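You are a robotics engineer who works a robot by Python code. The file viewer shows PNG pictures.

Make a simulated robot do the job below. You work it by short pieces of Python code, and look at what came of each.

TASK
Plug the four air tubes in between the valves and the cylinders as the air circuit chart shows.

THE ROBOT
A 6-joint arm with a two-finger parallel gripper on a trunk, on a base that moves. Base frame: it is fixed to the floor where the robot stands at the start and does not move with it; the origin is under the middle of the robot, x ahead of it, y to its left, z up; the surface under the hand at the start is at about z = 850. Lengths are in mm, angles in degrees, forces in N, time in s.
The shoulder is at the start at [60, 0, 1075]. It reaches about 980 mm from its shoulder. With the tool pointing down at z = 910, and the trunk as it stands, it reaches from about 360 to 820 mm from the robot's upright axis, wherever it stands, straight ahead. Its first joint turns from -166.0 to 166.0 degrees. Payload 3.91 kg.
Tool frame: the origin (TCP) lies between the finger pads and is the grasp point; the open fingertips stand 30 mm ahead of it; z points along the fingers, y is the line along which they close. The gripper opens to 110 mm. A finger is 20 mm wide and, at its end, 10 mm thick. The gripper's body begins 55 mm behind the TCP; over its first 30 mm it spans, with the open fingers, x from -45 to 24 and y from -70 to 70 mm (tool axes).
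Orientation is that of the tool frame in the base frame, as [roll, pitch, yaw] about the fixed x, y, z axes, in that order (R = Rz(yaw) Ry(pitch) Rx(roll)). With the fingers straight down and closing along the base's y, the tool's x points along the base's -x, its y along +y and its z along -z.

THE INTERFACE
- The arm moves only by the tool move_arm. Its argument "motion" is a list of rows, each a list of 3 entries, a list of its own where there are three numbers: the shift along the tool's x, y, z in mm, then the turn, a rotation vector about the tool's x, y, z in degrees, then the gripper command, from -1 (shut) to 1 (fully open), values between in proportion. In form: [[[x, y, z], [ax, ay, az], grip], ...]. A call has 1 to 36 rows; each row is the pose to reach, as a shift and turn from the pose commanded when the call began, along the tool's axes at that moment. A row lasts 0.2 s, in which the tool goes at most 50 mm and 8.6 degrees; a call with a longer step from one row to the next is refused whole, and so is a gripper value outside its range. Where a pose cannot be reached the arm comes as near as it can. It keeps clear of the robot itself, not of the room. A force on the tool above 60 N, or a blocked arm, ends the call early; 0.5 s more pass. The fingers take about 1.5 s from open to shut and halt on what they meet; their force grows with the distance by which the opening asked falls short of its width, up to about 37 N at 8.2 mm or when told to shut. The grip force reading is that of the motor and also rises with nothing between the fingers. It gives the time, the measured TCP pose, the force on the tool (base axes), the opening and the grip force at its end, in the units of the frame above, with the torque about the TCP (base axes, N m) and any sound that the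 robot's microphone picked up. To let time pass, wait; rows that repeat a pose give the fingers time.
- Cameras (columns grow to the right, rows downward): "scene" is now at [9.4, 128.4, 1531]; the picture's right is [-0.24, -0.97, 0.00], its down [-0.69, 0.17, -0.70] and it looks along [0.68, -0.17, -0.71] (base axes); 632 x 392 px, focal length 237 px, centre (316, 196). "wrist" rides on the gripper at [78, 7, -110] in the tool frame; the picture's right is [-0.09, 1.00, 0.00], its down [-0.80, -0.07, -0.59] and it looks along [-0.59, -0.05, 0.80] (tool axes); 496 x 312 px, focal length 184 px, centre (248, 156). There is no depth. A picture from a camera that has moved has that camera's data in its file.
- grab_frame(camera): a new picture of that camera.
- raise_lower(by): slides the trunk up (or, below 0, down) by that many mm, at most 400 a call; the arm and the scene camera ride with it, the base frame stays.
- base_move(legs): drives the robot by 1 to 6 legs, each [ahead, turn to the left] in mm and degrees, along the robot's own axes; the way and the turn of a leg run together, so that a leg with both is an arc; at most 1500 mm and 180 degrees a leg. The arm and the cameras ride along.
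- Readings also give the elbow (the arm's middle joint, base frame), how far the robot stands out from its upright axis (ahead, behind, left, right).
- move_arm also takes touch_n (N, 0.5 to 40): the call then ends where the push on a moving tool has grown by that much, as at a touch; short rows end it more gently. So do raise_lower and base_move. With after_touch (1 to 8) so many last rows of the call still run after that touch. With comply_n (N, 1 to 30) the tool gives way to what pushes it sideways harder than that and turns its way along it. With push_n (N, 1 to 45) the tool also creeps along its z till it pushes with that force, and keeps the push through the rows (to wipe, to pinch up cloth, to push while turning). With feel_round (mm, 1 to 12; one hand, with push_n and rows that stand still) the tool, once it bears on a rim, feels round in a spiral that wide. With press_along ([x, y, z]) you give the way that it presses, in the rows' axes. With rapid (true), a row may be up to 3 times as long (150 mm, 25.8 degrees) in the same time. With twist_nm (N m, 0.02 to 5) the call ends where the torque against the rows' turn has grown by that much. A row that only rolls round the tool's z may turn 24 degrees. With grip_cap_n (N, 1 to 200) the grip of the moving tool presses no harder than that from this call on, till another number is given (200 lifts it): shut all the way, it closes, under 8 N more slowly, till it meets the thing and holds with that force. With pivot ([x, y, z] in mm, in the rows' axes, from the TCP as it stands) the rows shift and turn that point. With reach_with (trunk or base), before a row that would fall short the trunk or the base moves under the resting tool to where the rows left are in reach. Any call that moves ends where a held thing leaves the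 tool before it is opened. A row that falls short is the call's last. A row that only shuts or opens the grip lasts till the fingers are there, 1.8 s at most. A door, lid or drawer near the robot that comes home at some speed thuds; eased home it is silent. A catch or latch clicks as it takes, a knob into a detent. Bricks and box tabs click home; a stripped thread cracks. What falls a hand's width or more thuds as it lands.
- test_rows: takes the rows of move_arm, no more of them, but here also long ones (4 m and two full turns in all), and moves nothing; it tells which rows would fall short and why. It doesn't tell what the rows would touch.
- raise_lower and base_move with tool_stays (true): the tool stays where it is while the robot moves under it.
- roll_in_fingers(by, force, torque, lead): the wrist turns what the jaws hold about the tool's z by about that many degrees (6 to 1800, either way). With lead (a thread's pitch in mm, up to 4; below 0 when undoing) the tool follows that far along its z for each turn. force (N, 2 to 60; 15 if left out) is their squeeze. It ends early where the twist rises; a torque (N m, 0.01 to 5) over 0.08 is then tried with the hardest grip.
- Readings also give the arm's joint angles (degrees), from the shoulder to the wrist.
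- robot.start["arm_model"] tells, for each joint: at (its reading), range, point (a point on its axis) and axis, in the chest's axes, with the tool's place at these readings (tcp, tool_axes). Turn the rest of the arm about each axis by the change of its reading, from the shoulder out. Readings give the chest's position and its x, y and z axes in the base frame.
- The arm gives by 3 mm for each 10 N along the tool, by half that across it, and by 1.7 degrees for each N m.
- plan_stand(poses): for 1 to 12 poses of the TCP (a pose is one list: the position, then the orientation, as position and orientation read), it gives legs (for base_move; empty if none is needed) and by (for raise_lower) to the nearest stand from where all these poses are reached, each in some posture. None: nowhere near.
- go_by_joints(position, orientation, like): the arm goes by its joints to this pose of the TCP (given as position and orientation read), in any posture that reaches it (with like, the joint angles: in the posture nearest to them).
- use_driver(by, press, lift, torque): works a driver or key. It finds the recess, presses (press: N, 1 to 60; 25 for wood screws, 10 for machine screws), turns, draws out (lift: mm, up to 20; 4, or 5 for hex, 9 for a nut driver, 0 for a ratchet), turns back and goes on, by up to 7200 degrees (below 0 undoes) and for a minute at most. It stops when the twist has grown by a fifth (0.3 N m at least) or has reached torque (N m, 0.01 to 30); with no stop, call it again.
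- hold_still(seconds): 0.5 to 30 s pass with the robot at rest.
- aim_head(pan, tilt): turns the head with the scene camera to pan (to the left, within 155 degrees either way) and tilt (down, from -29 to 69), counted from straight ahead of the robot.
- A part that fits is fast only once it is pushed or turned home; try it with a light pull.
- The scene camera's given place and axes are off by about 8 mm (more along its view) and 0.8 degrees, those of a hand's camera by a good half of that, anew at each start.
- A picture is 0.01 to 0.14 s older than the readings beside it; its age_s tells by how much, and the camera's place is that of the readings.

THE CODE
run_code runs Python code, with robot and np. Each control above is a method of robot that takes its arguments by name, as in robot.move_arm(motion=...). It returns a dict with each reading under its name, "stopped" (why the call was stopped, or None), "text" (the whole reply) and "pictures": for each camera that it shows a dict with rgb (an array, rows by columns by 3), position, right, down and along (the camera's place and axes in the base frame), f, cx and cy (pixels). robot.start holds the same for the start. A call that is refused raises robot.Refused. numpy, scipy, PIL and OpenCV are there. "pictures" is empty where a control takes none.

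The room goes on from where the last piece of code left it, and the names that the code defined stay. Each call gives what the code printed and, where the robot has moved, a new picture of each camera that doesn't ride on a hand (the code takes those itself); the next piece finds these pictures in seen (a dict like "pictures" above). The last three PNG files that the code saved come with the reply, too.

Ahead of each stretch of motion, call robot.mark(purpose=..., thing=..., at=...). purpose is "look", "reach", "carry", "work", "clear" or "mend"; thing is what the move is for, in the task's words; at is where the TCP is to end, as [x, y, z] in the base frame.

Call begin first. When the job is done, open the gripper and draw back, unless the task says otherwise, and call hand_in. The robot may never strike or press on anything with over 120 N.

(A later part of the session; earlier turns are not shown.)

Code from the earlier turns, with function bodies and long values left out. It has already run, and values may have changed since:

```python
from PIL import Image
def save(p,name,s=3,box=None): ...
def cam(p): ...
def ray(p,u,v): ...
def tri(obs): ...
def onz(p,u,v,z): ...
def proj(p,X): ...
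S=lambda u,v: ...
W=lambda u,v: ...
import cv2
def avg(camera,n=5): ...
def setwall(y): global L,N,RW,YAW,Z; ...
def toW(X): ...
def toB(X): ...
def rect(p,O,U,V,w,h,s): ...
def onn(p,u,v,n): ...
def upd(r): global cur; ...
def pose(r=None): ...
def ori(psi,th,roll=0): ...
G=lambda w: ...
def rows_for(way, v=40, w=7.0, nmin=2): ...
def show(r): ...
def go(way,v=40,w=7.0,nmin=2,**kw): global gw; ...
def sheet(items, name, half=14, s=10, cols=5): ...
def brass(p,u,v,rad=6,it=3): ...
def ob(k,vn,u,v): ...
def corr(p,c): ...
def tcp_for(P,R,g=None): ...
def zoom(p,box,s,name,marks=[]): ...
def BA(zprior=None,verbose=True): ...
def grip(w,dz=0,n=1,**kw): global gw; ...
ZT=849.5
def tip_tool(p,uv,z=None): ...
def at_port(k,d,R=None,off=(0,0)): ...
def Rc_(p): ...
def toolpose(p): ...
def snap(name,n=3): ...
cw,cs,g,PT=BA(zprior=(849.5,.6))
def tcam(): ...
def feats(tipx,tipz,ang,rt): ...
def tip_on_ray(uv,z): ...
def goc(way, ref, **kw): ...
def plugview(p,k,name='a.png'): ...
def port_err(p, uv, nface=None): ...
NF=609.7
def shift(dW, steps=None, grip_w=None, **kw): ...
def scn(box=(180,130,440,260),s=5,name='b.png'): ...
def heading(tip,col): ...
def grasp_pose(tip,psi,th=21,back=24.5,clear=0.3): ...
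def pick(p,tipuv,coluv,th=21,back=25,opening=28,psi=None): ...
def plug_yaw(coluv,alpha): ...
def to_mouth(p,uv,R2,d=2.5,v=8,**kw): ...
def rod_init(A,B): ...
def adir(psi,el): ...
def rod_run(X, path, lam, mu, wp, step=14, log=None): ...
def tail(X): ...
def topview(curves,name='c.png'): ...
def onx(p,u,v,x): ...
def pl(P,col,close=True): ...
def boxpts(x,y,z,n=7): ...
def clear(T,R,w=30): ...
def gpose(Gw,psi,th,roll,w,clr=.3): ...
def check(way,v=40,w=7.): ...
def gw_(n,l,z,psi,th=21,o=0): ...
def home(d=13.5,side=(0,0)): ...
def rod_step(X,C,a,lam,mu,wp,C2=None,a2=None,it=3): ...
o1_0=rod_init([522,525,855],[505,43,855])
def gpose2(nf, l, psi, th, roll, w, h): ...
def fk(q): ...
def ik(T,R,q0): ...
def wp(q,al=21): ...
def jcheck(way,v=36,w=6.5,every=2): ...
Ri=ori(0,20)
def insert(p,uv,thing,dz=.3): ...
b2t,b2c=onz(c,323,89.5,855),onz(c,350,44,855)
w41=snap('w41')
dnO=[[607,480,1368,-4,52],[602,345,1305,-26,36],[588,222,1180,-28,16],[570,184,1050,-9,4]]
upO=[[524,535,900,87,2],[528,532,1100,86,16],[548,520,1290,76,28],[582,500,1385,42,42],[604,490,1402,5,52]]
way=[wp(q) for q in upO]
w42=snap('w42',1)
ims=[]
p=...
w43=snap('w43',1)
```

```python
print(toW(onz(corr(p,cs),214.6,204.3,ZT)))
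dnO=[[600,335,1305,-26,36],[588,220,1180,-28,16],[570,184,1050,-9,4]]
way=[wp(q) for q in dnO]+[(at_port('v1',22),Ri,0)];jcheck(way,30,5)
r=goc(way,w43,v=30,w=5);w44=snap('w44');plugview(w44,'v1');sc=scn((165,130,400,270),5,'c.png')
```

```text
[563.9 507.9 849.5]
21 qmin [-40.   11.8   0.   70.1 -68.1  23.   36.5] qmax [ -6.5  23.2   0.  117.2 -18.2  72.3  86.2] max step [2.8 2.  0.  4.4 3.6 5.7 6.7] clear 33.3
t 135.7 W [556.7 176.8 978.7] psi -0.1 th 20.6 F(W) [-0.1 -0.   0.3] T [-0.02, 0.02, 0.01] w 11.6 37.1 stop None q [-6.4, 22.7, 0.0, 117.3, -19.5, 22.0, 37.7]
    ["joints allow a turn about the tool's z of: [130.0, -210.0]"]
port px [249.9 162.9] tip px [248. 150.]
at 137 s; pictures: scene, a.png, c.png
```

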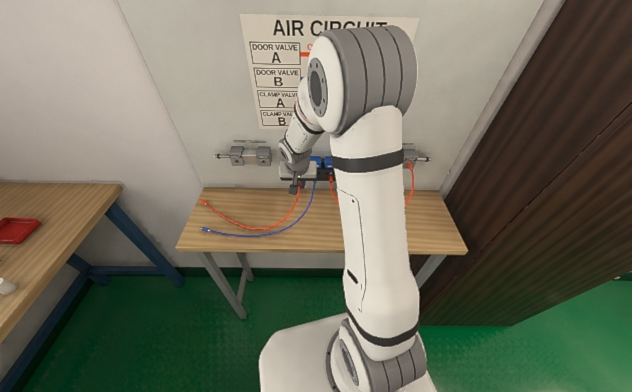

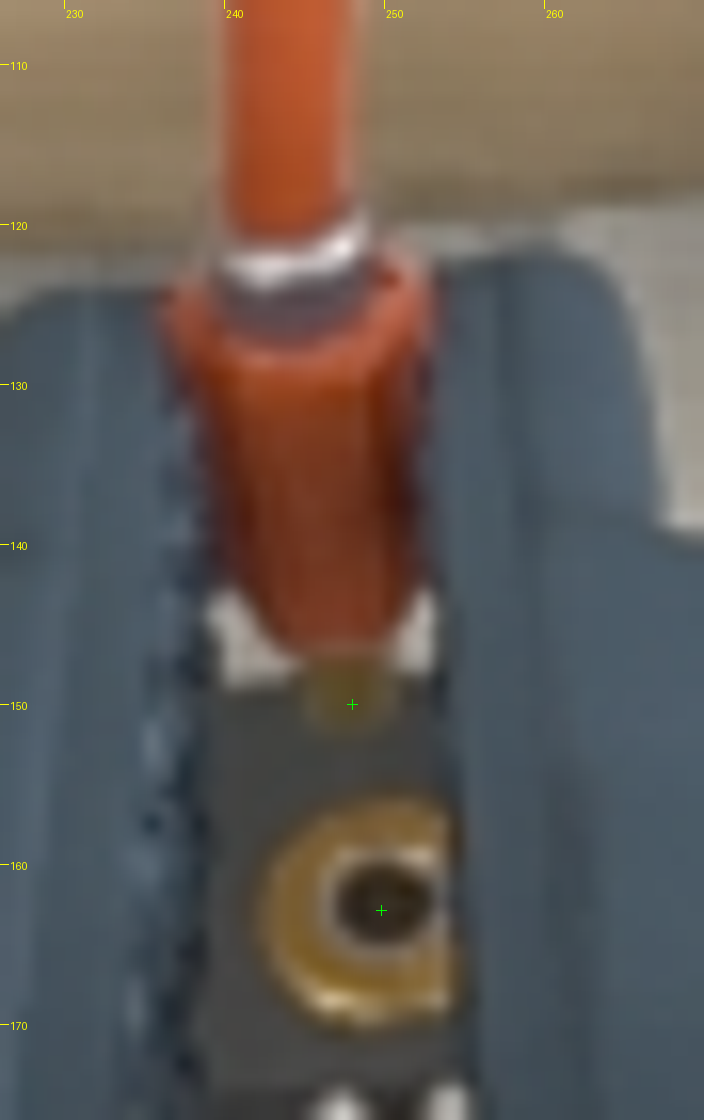

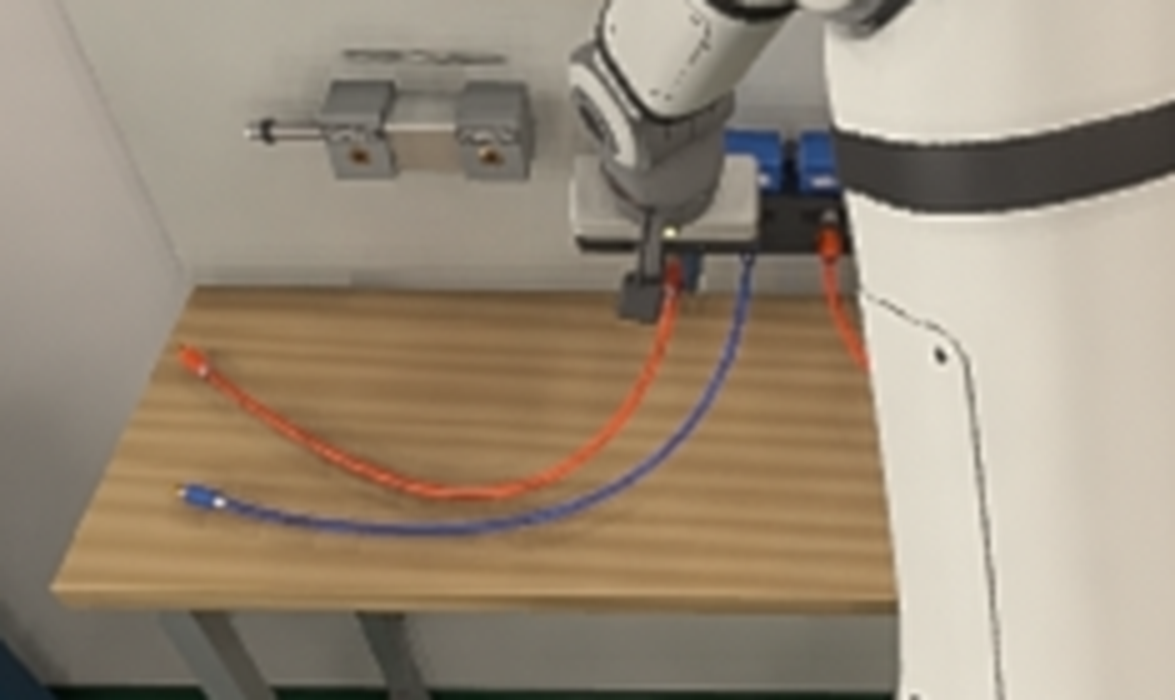

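```python
TIP=tip_on_ray((247.9,149.8),36.8);yw=plug_yaw((243.8,118.6),21)[0];print(TIP,yw)
r=to_mouth(w44,(250.0,162.4),ori(-yw,21));w45=snap('w45');plugview(w45,'v1')
```

```text
[-22.1   0.2  36.8] -0.01409121803622498
port [609.7 178.7 954.2]
t 139.2 W [573.7 178.3 980.8] psi 0.0 th 20.9 F(W) [-0.2  1.2  0.7] T [-0.01, -0.02, 0.0] w 11.6 37.1 stop None q [-5.9, 24.1, 0.0, 114.3, -18.7, 22.9, 36.4]
    ["joints allow a turn about the tool's z of: [130.0, -210.0]"]
port px [247.1 150.6] tip px [247.9 149.8]
at 140 s; pictures: scene, a.png
```

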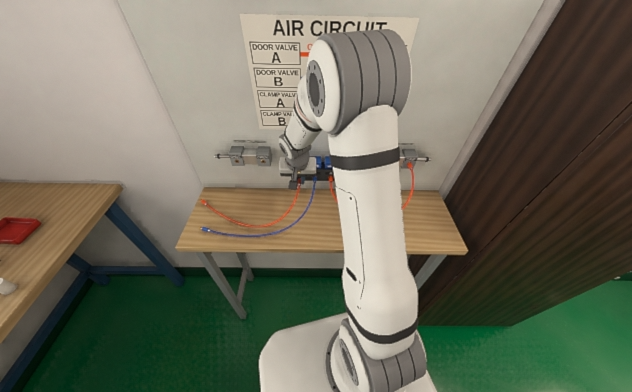

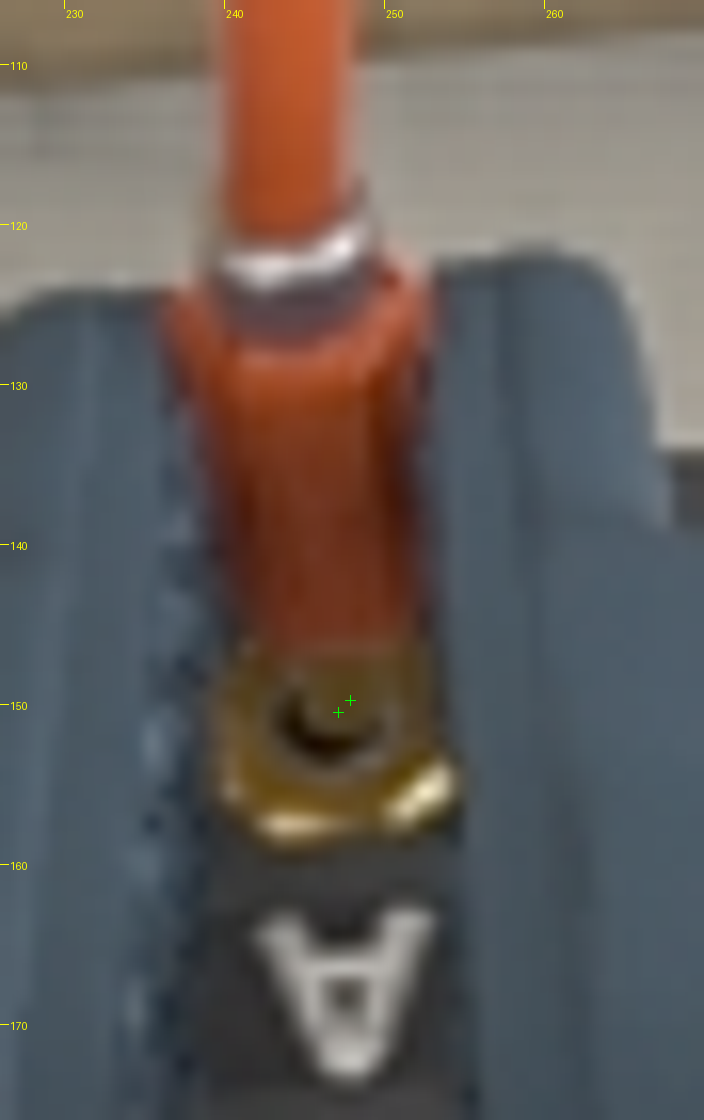

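```python
def home(d=13.5,side=(0,0)):
    r=shift([[d,*side]],[max(2,int(d/2))],touch_n=24)
    if 'snap' not in r['text']: print('no snap');return False
    f=-toW(r['ft_force'])[0];b=(f+7)/2.05
    r=shift([[-b,0,0],[-b,0,0]],[3,2]);return True
def insert(p,uv,thing,dz=.9):
    print('raw err',port_err(p,uv));tn=toW(p['tp']+p['tR']@TIP)[0]
    e=port_err(p,uv,tn+0.5*(NF-tn)+1.3);print('err',e);e[2]+=dz
    robot.mark(purpose='work',thing=thing,at=(pose()[0]+toB(e+[11,0,0])).tolist())
    r=shift([e-[min(1.5,e[0]/2),0,0],e+[6.5,0,0]],[1,4],touch_n=10)
    F=toW(r['ft_force'])
    if r['stopped'] or F[0]<-7.5: print('did not enter freely');return False
    return home(13,tuple(np.clip(F[1:]*.25,-1,1)))
ok=insert(w45,(246.8,150.6),'orange tube plug into door valve port A');w46=snap('w46');plugview(w46,'v1');sc=scn((165,130,400,270),5,'c.png')
```

```text
raw err [ 1.2 -1.2  0. ]
err [ 1.9 -1.2 -0.4]
t 140.9 W [580.  177.6 981.9] psi 0.1 th 20.4 F(W) [-4.7  1.6 -1. ] T [0.09, 0.1, 0.04] w 11.6 37.1 stop None q [-5.4, 24.8, 0.0, 112.9, -17.2, 23.9, 34.5]
    ["joints allow a turn about the tool's z of: [140.0, -200.0]"]
t 142.5 W [589.2 177.  981.5] psi -0.0 th 20.1 F(W) [-13.7   1.   -0.2] T [0.15, 0.3, 0.05] w 11.6 37.0 stop None q [-5.0, 26.0, 0.0, 111.0, -15.9, 25.0, 32.8]
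    ["joints allow a turn about the tool's z of: [140.0, -200.0]", 'heard: snap']
t 143.6 W [588.9 177.6 982. ] psi 0.0 th 21.3 F(W) [ 7.8  0.  -2.5] T [-0.04, -0.14, 0.02] w 11.6 37.0 stop None q [-5.3, 25.3, 0.0, 112.3, -18.2, 23.2, 35.2]
    ['mean force: [6.92, -1.56, -2.6]', "joints allow a turn about the tool's z of: [140.0, -200.0]"]
port px [248.3 142.7] tip px [247.9 149.8]
at 144 s; pictures: scene, a.png, c.png
```

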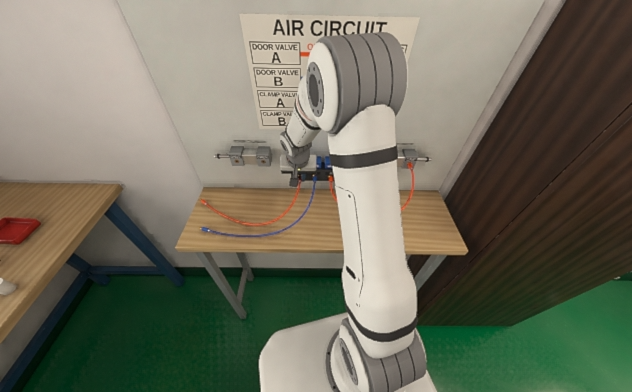

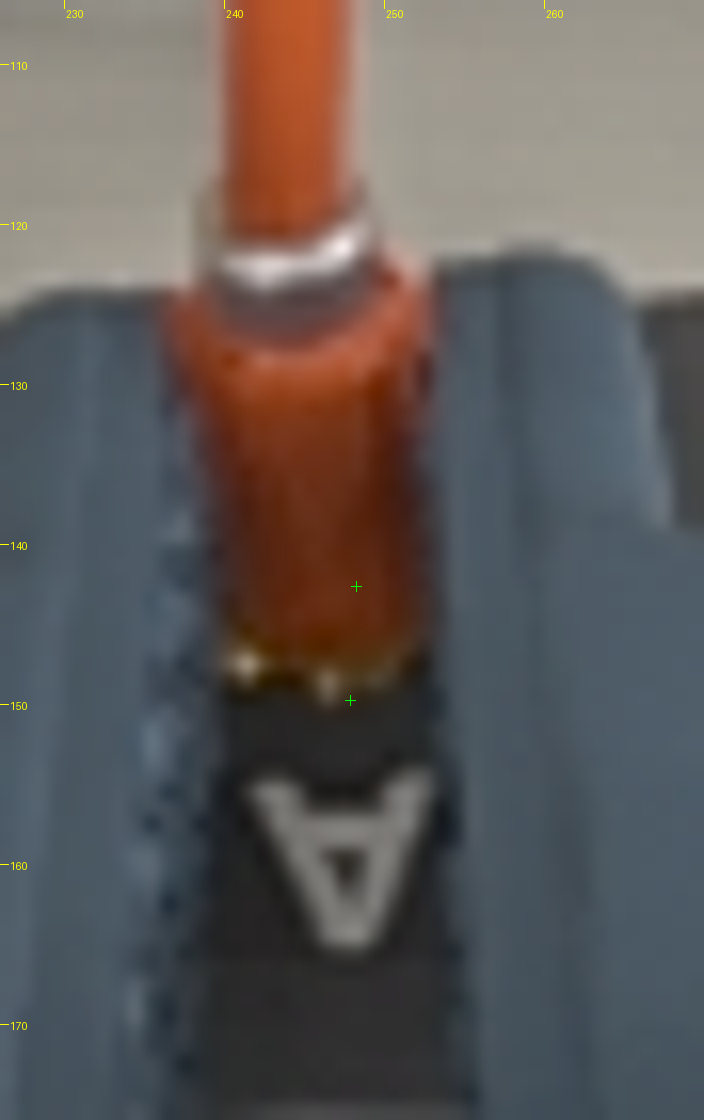

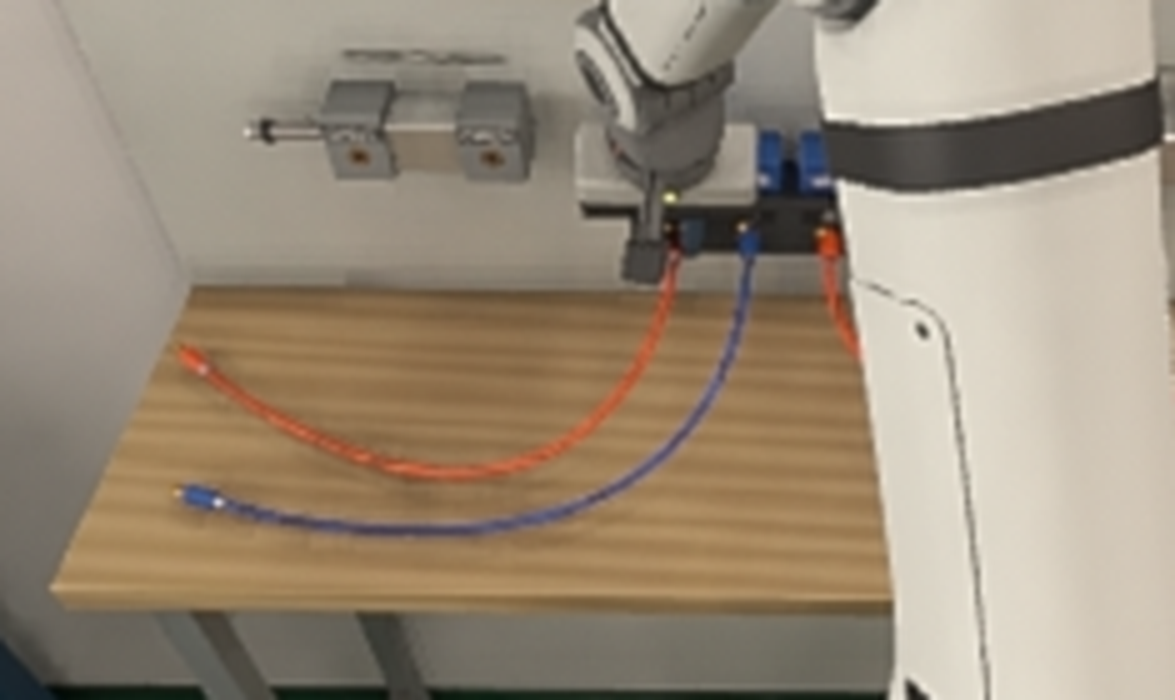

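```python
cs_=corr(sc,cs);tip=onz(cs_,165+172/5,130+341/5,855);col=onz(cs_,165+204/5,130+370/5,855);psi=heading(tip,col);print(toW(tip),toW(col),psi)
T,Rg,a=grasp_pose(tip,psi,21,25);print(clear(T,Rg,30))
robot.mark(purpose='clear',thing='orange tube plug in door valve port A',at=(pose()[0]+35*Z-28*N).tolist())
r=shift([[3,0,-.5]],[1],grip_w=28);gw=28;p0,R0=pose()
way=[(p0+34*Z-30*N,R0,28),(toB([530,340,1010]),ori(24,21),30),(T+36*Z-6*a,Rg,30)]
jcheck(way+[(T,Rg,28)],40,7)
if check(way)>3:
    robot.mark(purpose='reach',thing='orange tube, free plug',at=T.tolist())
    r=go(way);w47=snap('w47');zoom(w47,(215,80,275,140),14,'b.png');save(w47,'a.png',2)
```

```text
[589.5 572.3 855. ] [560.3 538.  855. ] 49.51139257793798
[(30.4, 'body', 'wall'), (39.9, 'body', 'lrod'), (56.2, 'fing', 'wall')]
t 144.4 W [588.9 176.8 981.2] psi -0.0 th 20.8 F(W) [-0.5 -0.2  0.9] T [0.0, 0.01, 0.01] w 28.5 0.1 stop None q [-5.0, 25.5, 0.0, 111.8, -17.0, 23.9, 33.9]
    ["joints allow a turn about the tool's z of: [140.0, -200.0]"]
14 qmin [-31.5  19.1   0.   73.9 -16.2  25.7  -5.6] qmax [ -5.6  54.7   0.  115.5   2.6  33.1  33.5] max step [4.5 5.4 0.  6.9 2.3 1.7 5.1] clear 19.8
13 [(19.8, 'fing', 'block'), (30.6, 'fing', 'block'), (32.9, 'fing', 'block'), (37.9, 'fing', 'block'), (48.7, 'fing', 'lcyl'), (43.1, 'body', 'lcyl'), (41.1, 'body', 'lcyl'), (33.7, 'body', 'lcyl'), (25.1, 'body', 'lcyl'), (26.9, 'body', 'lcyl'), (21.1, 'body', 'lrod'), (22.6, 'body', 'lrod'), (30.5, 'body', 'lrod')]
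every row is in reach
t 147.5 W [561.3 540.7 917.5] psi 49.4 th 20.7 F(W) [-0.1  1.1  0.1] T [0.03, 0.02, -0.03] w 29.5 0.1 stop None q [-31.5, 51.1, 0.0, 75.1, 2.6, 33.1, -5.4]
    ["joints allow a turn about the tool's z of: [170.0, -160.0]"]
at 148 s; pictures: scene, b.png, a.png
```

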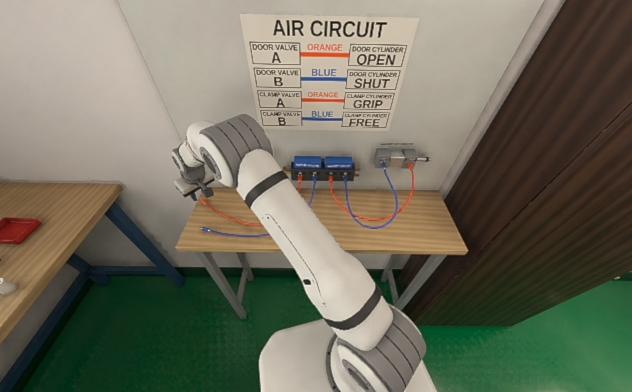

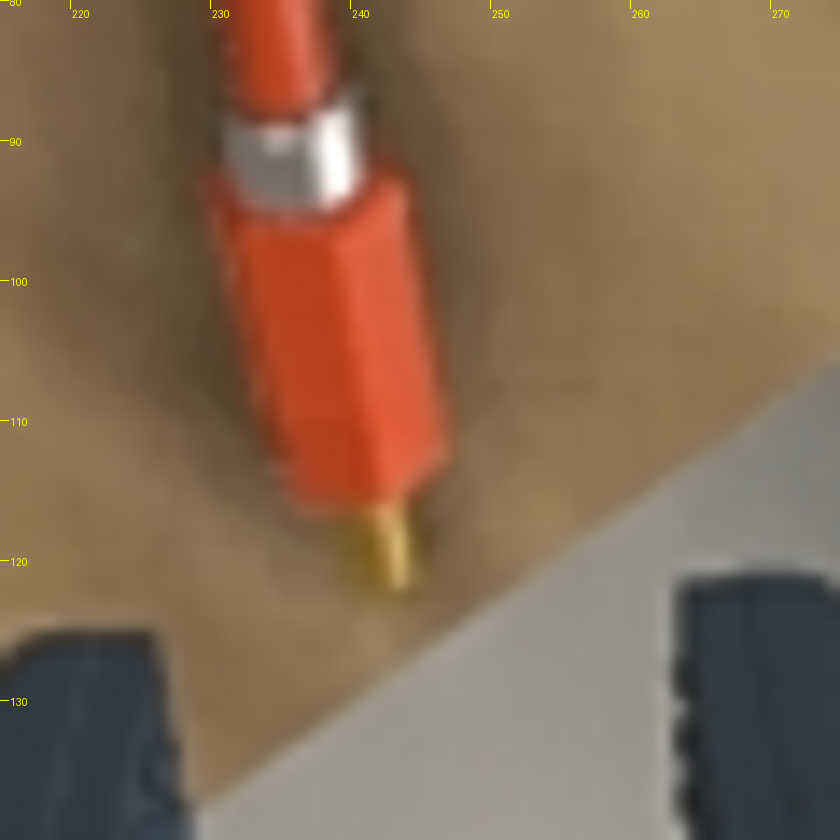

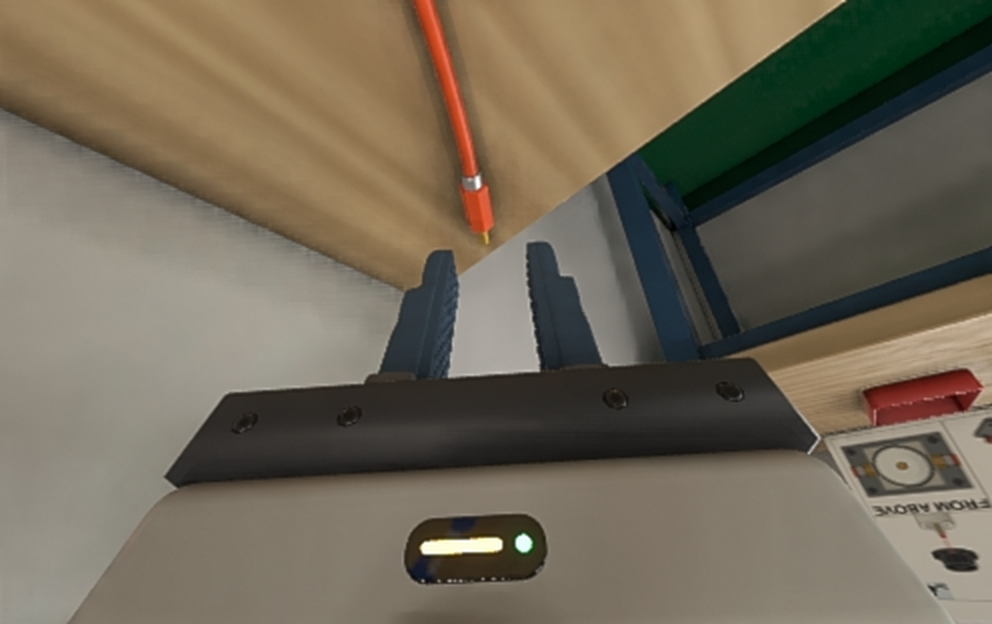

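```python
r=pick(w47,(242.9,120.7),(235.9,89.8),back=25.5)
r=grip(0);w48=snap('w48');plugview(w48,'cl1')
```

```text
psi 53.01452979101047 T [562.  534.7 881.4]
t 150.0 W [562.9 534.7 881.9] psi 53.0 th 21.0 F(W) [-0.8 -0.   1.5] T [0.03, 0.02, 0.0] w 27.7 0.0 stop stopped in row 8: the force on the tool changed by as much as was asked; the commanded pose now lies on the row's line, as far along as the tool got q [-30.6, 53.5, 0.0, 76.7, 5.5, 29.1, -12.2]
    ["joints allow a turn about the tool's z of: [180.0, -160.0]", "stopped in row 8: the force on the tool changed by as much as was asked; the commanded pose now lies on the row's line, as far along as the tool got"]
t 150.7 W [562.9 534.8 881.9] psi 53.0 th 21.0 F(W) [-0.7  0.6  0.9] T [0.0, 0.01, 0.03] w 11.1 36.7 stop None q [-30.6, 53.5, 0.0, 76.7, 5.6, 29.1, -12.3]
    ['mean force: [-0.41, 0.6, 0.99]', "joints allow a turn about the tool's z of: [180.0, -160.0]"]
port px [759.3  18. ] tip px [247.9 149.8]
at 151 s; pictures: scene, a.png
```

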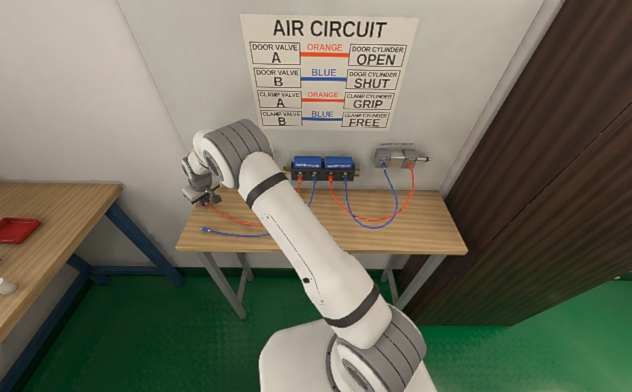

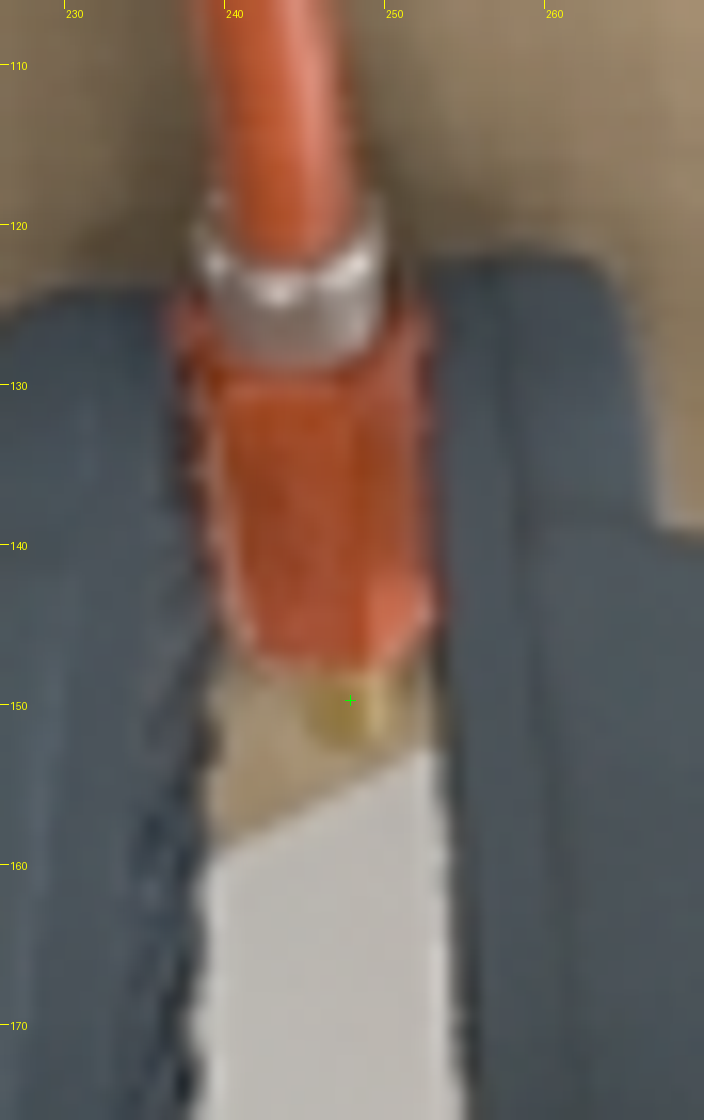

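```python
TIP=tip_on_ray((247.8,150.6),36.8);PT['cl1']=toB([609.7,304,1021.8]);PT['cl2']=toB([609.7,393.5,1021.3])
way=[gw_(552,525,925,47),gw_(538,425,1005,24,20.5),(at_port('cl1',24),Ri,0)];jcheck(way,32,6.5)
if check(way,32,6.5)>3:
    robot.mark(purpose='carry',thing='orange tube plug to door cylinder OPEN port',at=at_port('cl1',-10).tolist())
    r=goc(way,w48,v=32,w=6.5);w49=snap('w49');save(w49,'b.png',3);plugview(w49,'cl1')
```

```text
12 qmin [-31.6  22.8   0.   78.1 -18.   30.1  -9.3] qmax [-20.   51.    0.  103.1   4.2  38.7  46.9] max step [2.  4.2 0.  3.8 3.3 1.  7.6] clear 28.2
12 [(28.8, 'body', 'lrod'), (29.5, 'body', 'lrod'), (28.2, 'body', 'lrod'), (29.7, 'body', 'lrod'), (43.3, 'body', 'lcyl'), (42.3, 'body', 'lcyl'), (55.6, 'body', 'lcyl'), (55.7, 'fing', 'lcyl'), (51.7, 'fing', 'lcyl'), (47.2, 'fing', 'lcyl'), (42.7, 'fing', 'lcyl'), (38.4, 'fing', 'lcyl')]
every row is in reach
t 153.6 W [ 551.3  304.5 1047.7] psi -0.5 th 20.5 F(W) [-0.1  0.3  0.1] T [0.0, -0.01, -0.02] w 11.1 36.7 stop None q [-20.0, 22.7, 0.0, 103.7, -18.4, 37.9, 47.8]
    ["joints allow a turn about the tool's z of: [120.0, -220.0]"]
port px [250.  164.7] tip px [247.8 150.6]
at 154 s; pictures: scene, b.png, a.png
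```

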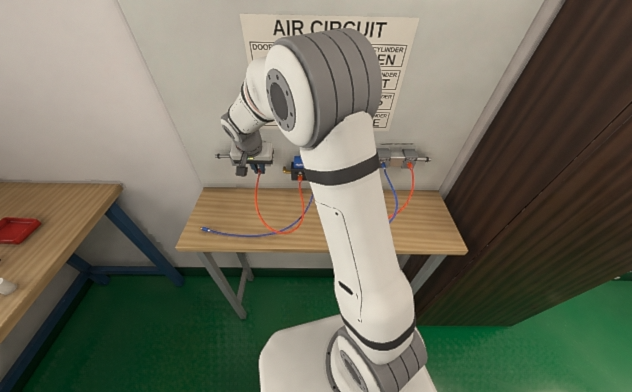

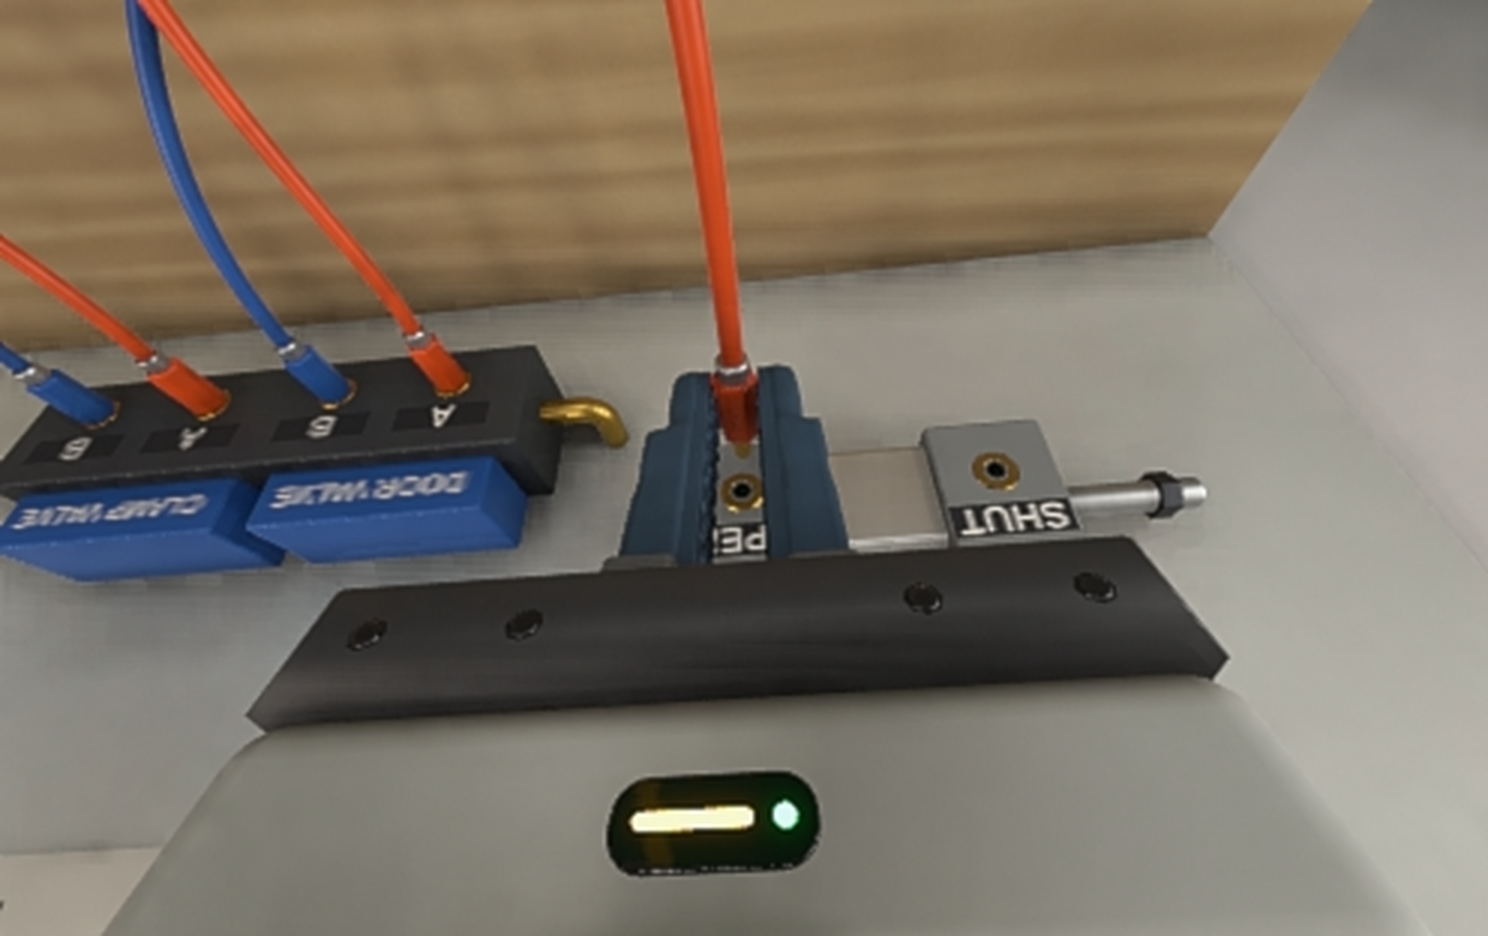

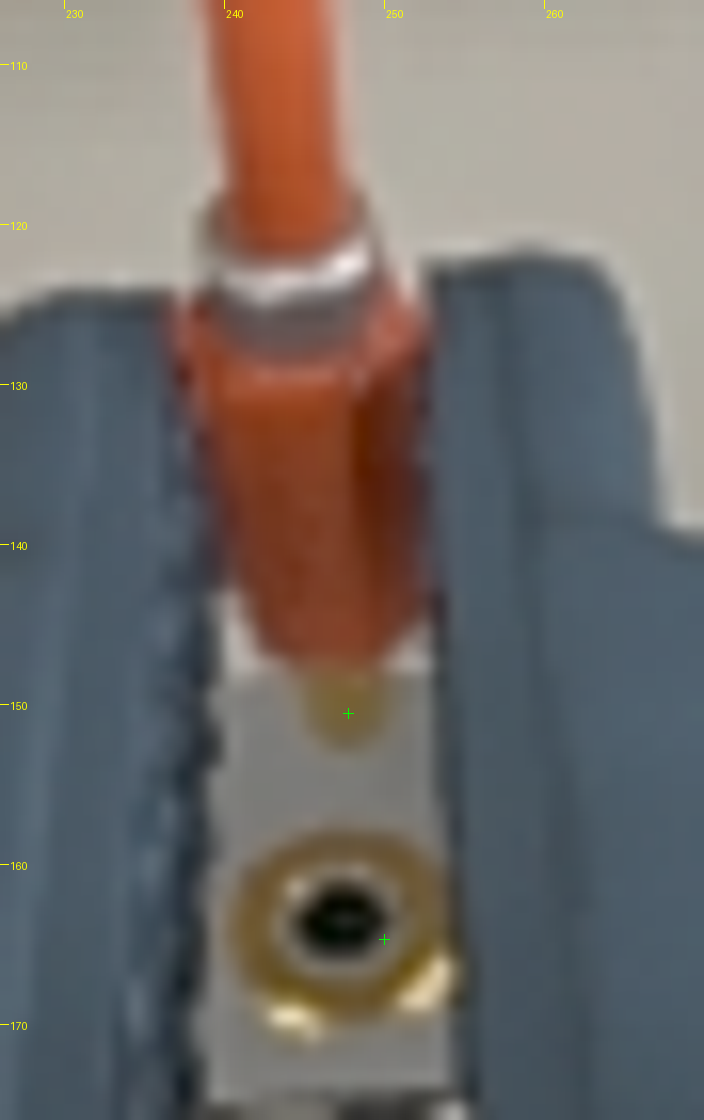

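```python
c=corr(w49,cw);print('SHUT',onn(c,*brass(w49,996/3,470/3,rad=11),609.7))
TIP=tip_on_ray((247.7,150.6),36.8);yw=plug_yaw((244.0,119.6),21)[0];print(TIP,yw)
r=to_mouth(w49,(247.4,163.4),ori(-yw,21));w50=snap('w50');plugview(w50,'cl1')
```

```text
SHUT [ 609.7  392.2 1020.6]
[-23.1  -0.1  36.8] -0.49695240314982625
port [ 609.7  301.2 1019.9]
t 154.9 W [ 574.2  300.3 1044.8] psi 0.4 th 20.8 F(W) [-0.2  1.1 -0.3] T [0.0, -0.04, -0.03] w 11.1 37.1 stop None q [-18.4, 25.1, 0.0, 100.4, -18.3, 38.3, 45.3]
    ["joints allow a turn about the tool's z of: [120.0, -210.0]"]
port px [251.3 152.4] tip px [247.7 150.6]
at 155 s; pictures: scene, a.png
```

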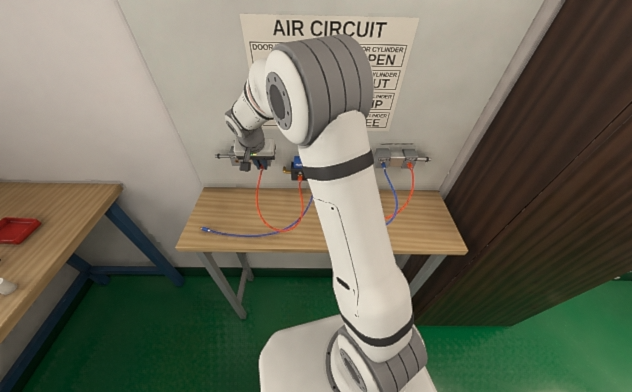

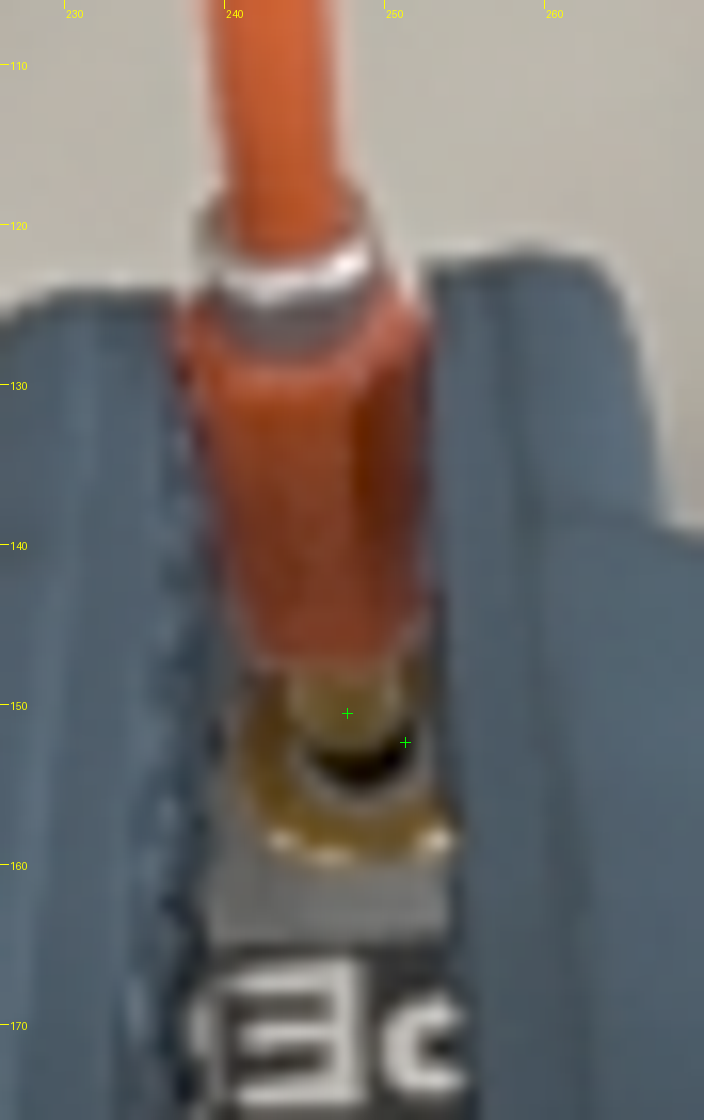

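```python
ok=insert(w50,(248.6,152.5),'orange tube plug into door cylinder OPEN port',dz=.6);w51=snap('w51');plugview(w51,'cl1');sc=scn((165,130,400,270),5,'c.png')
```

```text
raw err [0.5 0.8 2. ]
err [1.5 0.7 1.3]
t 156.3 W [ 579.5  300.9 1048.9] psi 0.8 th 20.5 F(W) [-3.6  0.7 -2.1] T [0.06, 0.14, 0.0] w 11.1 37.0 stop None q [-18.0, 25.7, 0.0, 98.9, -17.2, 39.1, 43.5]
    ["joints allow a turn about the tool's z of: [130.0, -210.0]"]
t 157.8 W [ 589.4  302.2 1047.8] psi 0.8 th 19.7 F(W) [-14.9  -2.   -3.8] T [0.03, 0.41, -0.07] w 11.1 37.3 stop None q [-17.5, 27.0, 0.0, 96.7, -16.2, 40.6, 42.0]
    ["joints allow a turn about the tool's z of: [130.0, -210.0]", 'heard: snap']
t 158.8 W [ 588.4  302.3 1048.1] psi 0.8 th 21.0 F(W) [ 8.8  0.9 -4.9] T [-0.02, -0.11, 0.0] w 11.1 37.1 stop None q [-17.8, 26.1, 0.0, 98.3, -17.7, 38.8, 43.6]
    ['mean force: [7.81, -1.99, -4.0]', "joints allow a turn about the tool's z of: [130.0, -210.0]"]
port px [250.2 143.8] tip px [247.7 150.6]
at 159 s; pictures: scene, a.png, c.png
```

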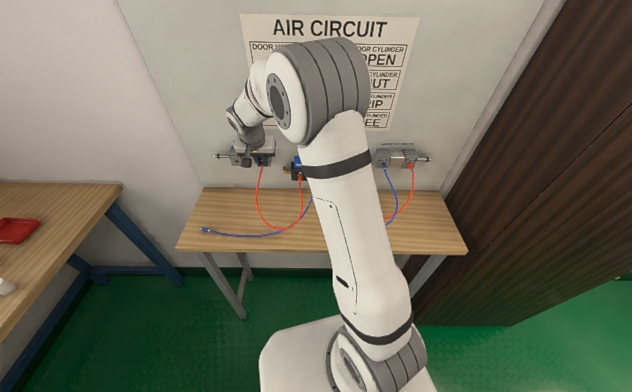

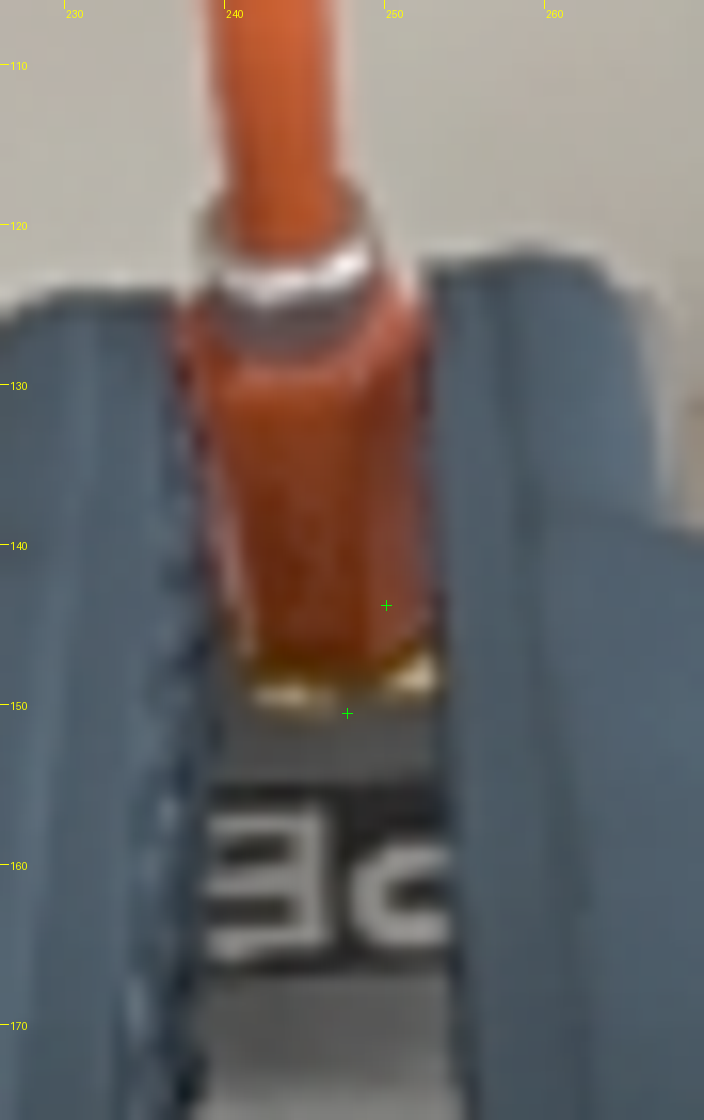

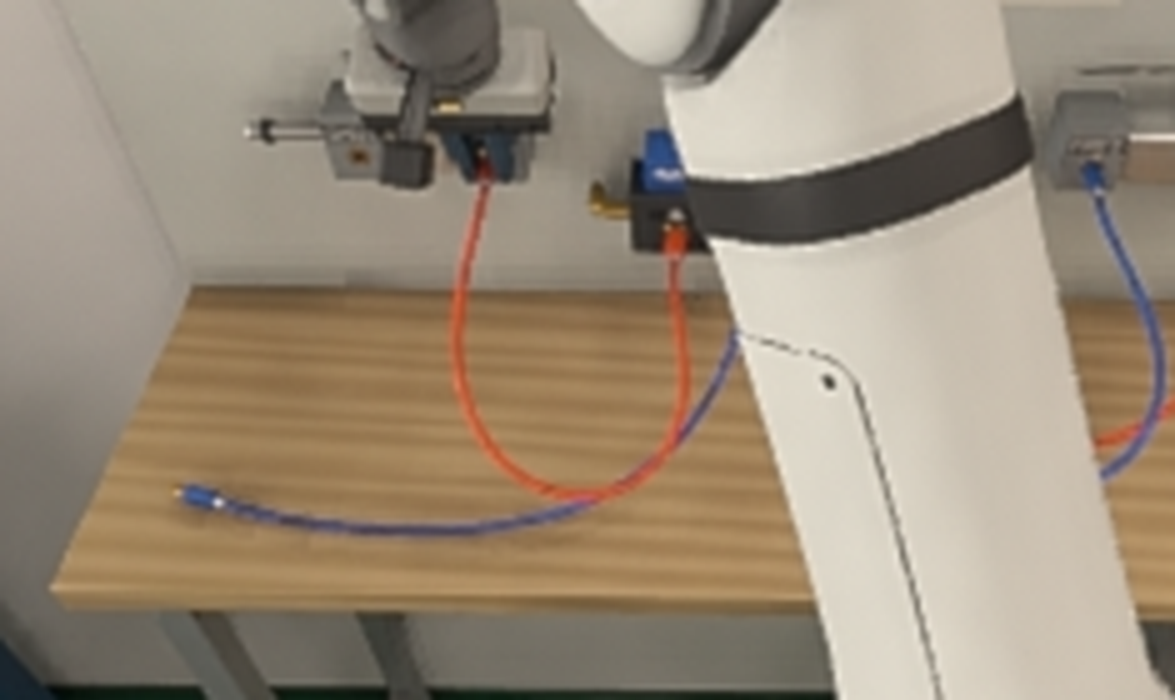

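```python
T,Rg,a=grasp_pose(b2t,75.5,21,25)
robot.mark(purpose='clear',thing='orange tube plug in OPEN port',at=(pose()[0]+35*Z-25*N).tolist())
r=shift([[3,0,-1.2]],[1],grip_w=28);gw=28;p0,R0=pose()
way=[(p0+36*Z-24*N,R0,28),(toB([500,440,1050]),ori(42,21),30),(T+36*Z-6*a,Rg,30)]
if check(way)>3:
    robot.mark(purpose='reach',thing='blue door tube, free plug',at=T.tolist())
    r=go(way);w52=snap('w52');zoom(w52,(215,80,275,140),14,'b.png')
```

```text
t 159.7 W [ 586.6  301.8 1048.6] psi 0.8 th 21.2 F(W) [0.1 0.3 0.1] T [-0.02, -0.01, -0.02] w 28.1 0.1 stop None q [-17.8, 26.3, 0.0, 98.0, -17.6, 38.9, 43.6]
    ["joints allow a turn about the tool's z of: [130.0, -210.0]"]
14 [(17.1, 'fing', 'lcyl'), (28.6, 'fing', 'lcyl'), (34.5, 'fing', 'lcyl'), (41.4, 'fing', 'lcyl'), (49.5, 'fing', 'lcyl'), (58.4, 'fing', 'lcyl'), (67.6, 'fing', 'lcyl'), (78.7, 'fing', 'lcyl'), (81.0, 'body', 'lcyl'), (83.0, 'body', 'lcyl'), (93.7, 'body', 'lcyl'), (107.0, 'body', 'lrod'), (117.4, 'body', 'lrod'), (125.3, 'body', 'lcyl')]
every row is in reach
t 163.0 W [435.9 482.9 915.8] psi 75.2 th 20.9 F(W) [-0.7  0.   0.9] T [0.02, 0.02, -0.01] w 29.4 0.1 stop None q [-33.4, 37.2, 0.0, 103.6, 26.2, 22.7, -50.3]
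    ["joints allow a turn about the tool's z of: [220.0, -120.0]"]
at 163 s; pictures: scene, b.png
```

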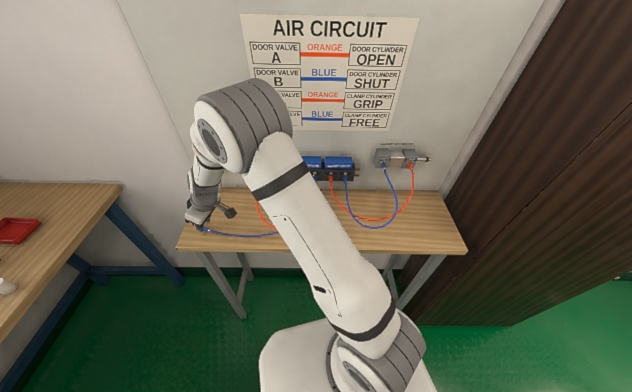

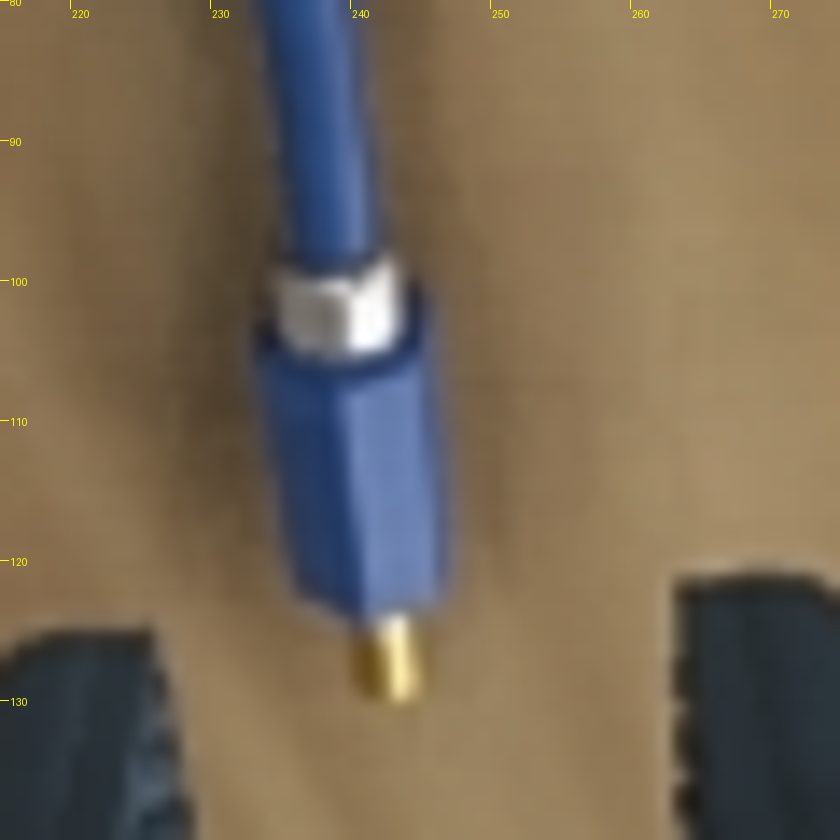

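```python
r=pick(w52,(242.8,128.7),(239.1,100.5),back=25.5)
r=grip(0);w53=snap('w53');plugview(w53,'cl2')
```

```text
psi 74.57431538782954 T [440.4 488.9 881.4]
t 165.5 W [442.6 486.9 882. ] psi 74.9 th 21.0 F(W) [-0.5  0.6  1.2] T [0.01, 0.03, -0.01] w 28.2 0.1 stop stopped in row 8: the force on the tool changed by as much as was asked; the commanded pose now lies on the row's line, as far along as the tool got q [-33.3, 41.6, 0.0, 102.2, 28.6, 19.5, -52.8]
    ["joints allow a turn about the tool's z of: [220.0, -120.0]", "stopped in row 8: the force on the tool changed by as much as was asked; the commanded pose now lies on the row's line, as far along as the tool got"]
t 166.2 W [441.7 487.6 881.3] psi 74.9 th 21.0 F(W) [-1.  1.  2.] T [0.03, -0.01, -0.02] w 10.2 37.3 stop None q [-33.4, 41.5, 0.0, 102.3, 28.7, 19.5, -52.8]
    ['mean force: [-0.76, 0.68, 0.55]', "joints allow a turn about the tool's z of: [220.0, -120.0]"]
port px [-966.2  842.1] tip px [247.7 150.6]
at 166 s; pictures: scene, a.png
```

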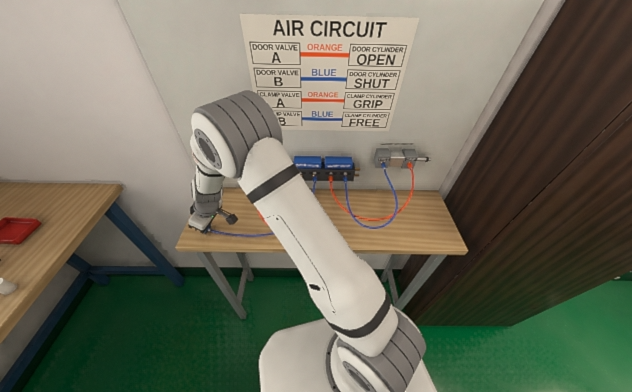

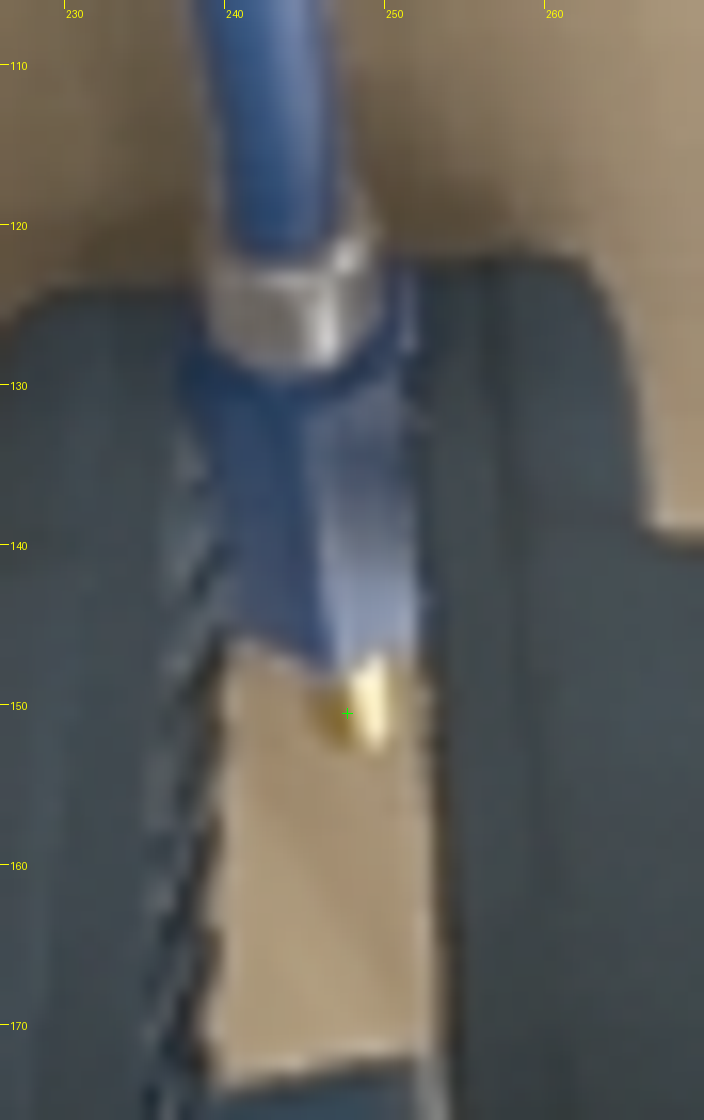

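```python
TIP=tip_on_ray((247.9,150.6),36.3);PT['cl2']=toB([609.7,392.5,1020.7])
way=[gw_(455,485,908,66),gw_(505,425,993,28,20.5),(at_port('cl2',24),Ri,0)];jcheck(way,32,6.5)
if check(way,32,6.5)>3:
    robot.mark(purpose='carry',thing='blue tube plug to door cylinder SHUT port',at=at_port('cl2',-10).tolist())
    r=goc(way,w53,v=32,w=6.5);w54=snap('w54');plugview(w54,'cl2')
```

```text
14 qmin [-33.3  27.    0.   92.  -18.9  20.1 -46.2] qmax [-27.2  39.2   0.  104.   24.8  44.4  53.7] max step [ 0.6  2.5  0.   2.1  5.6  2.6 10.5] clear 37.9
14 [(120.9, 'body', 'lcyl'), (115.8, 'body', 'lcyl'), (107.8, 'body', 'lcyl'), (97.3, 'body', 'lcyl'), (87.5, 'body', 'lcyl'), (79.8, 'body', 'lcyl'), (76.1, 'body', 'lcyl'), (74.3, 'body', 'lcyl'), (73.4, 'body', 'lcyl'), (72.6, 'body', 'lcyl'), (66.0, 'fing', 'lcyl'), (55.4, 'fing', 'lcyl'), (45.9, 'fing', 'lcyl'), (37.9, 'fing', 'lcyl')]
every row is in reach
t 169.5 W [ 551.3  391.7 1049.3] psi -0.3 th 20.3 F(W) [-0.6 -0.6 -1.2] T [0.0, -0.01, 0.0] w 10.2 37.1 stop None q [-27.3, 29.8, 0.0, 92.1, -19.0, 44.2, 54.0]
    ["joints allow a turn about the tool's z of: [120.0, -220.0]"]
port px [249.7 162.6] tip px [247.9 150.6]
at 170 s; pictures: scene, a.png
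```

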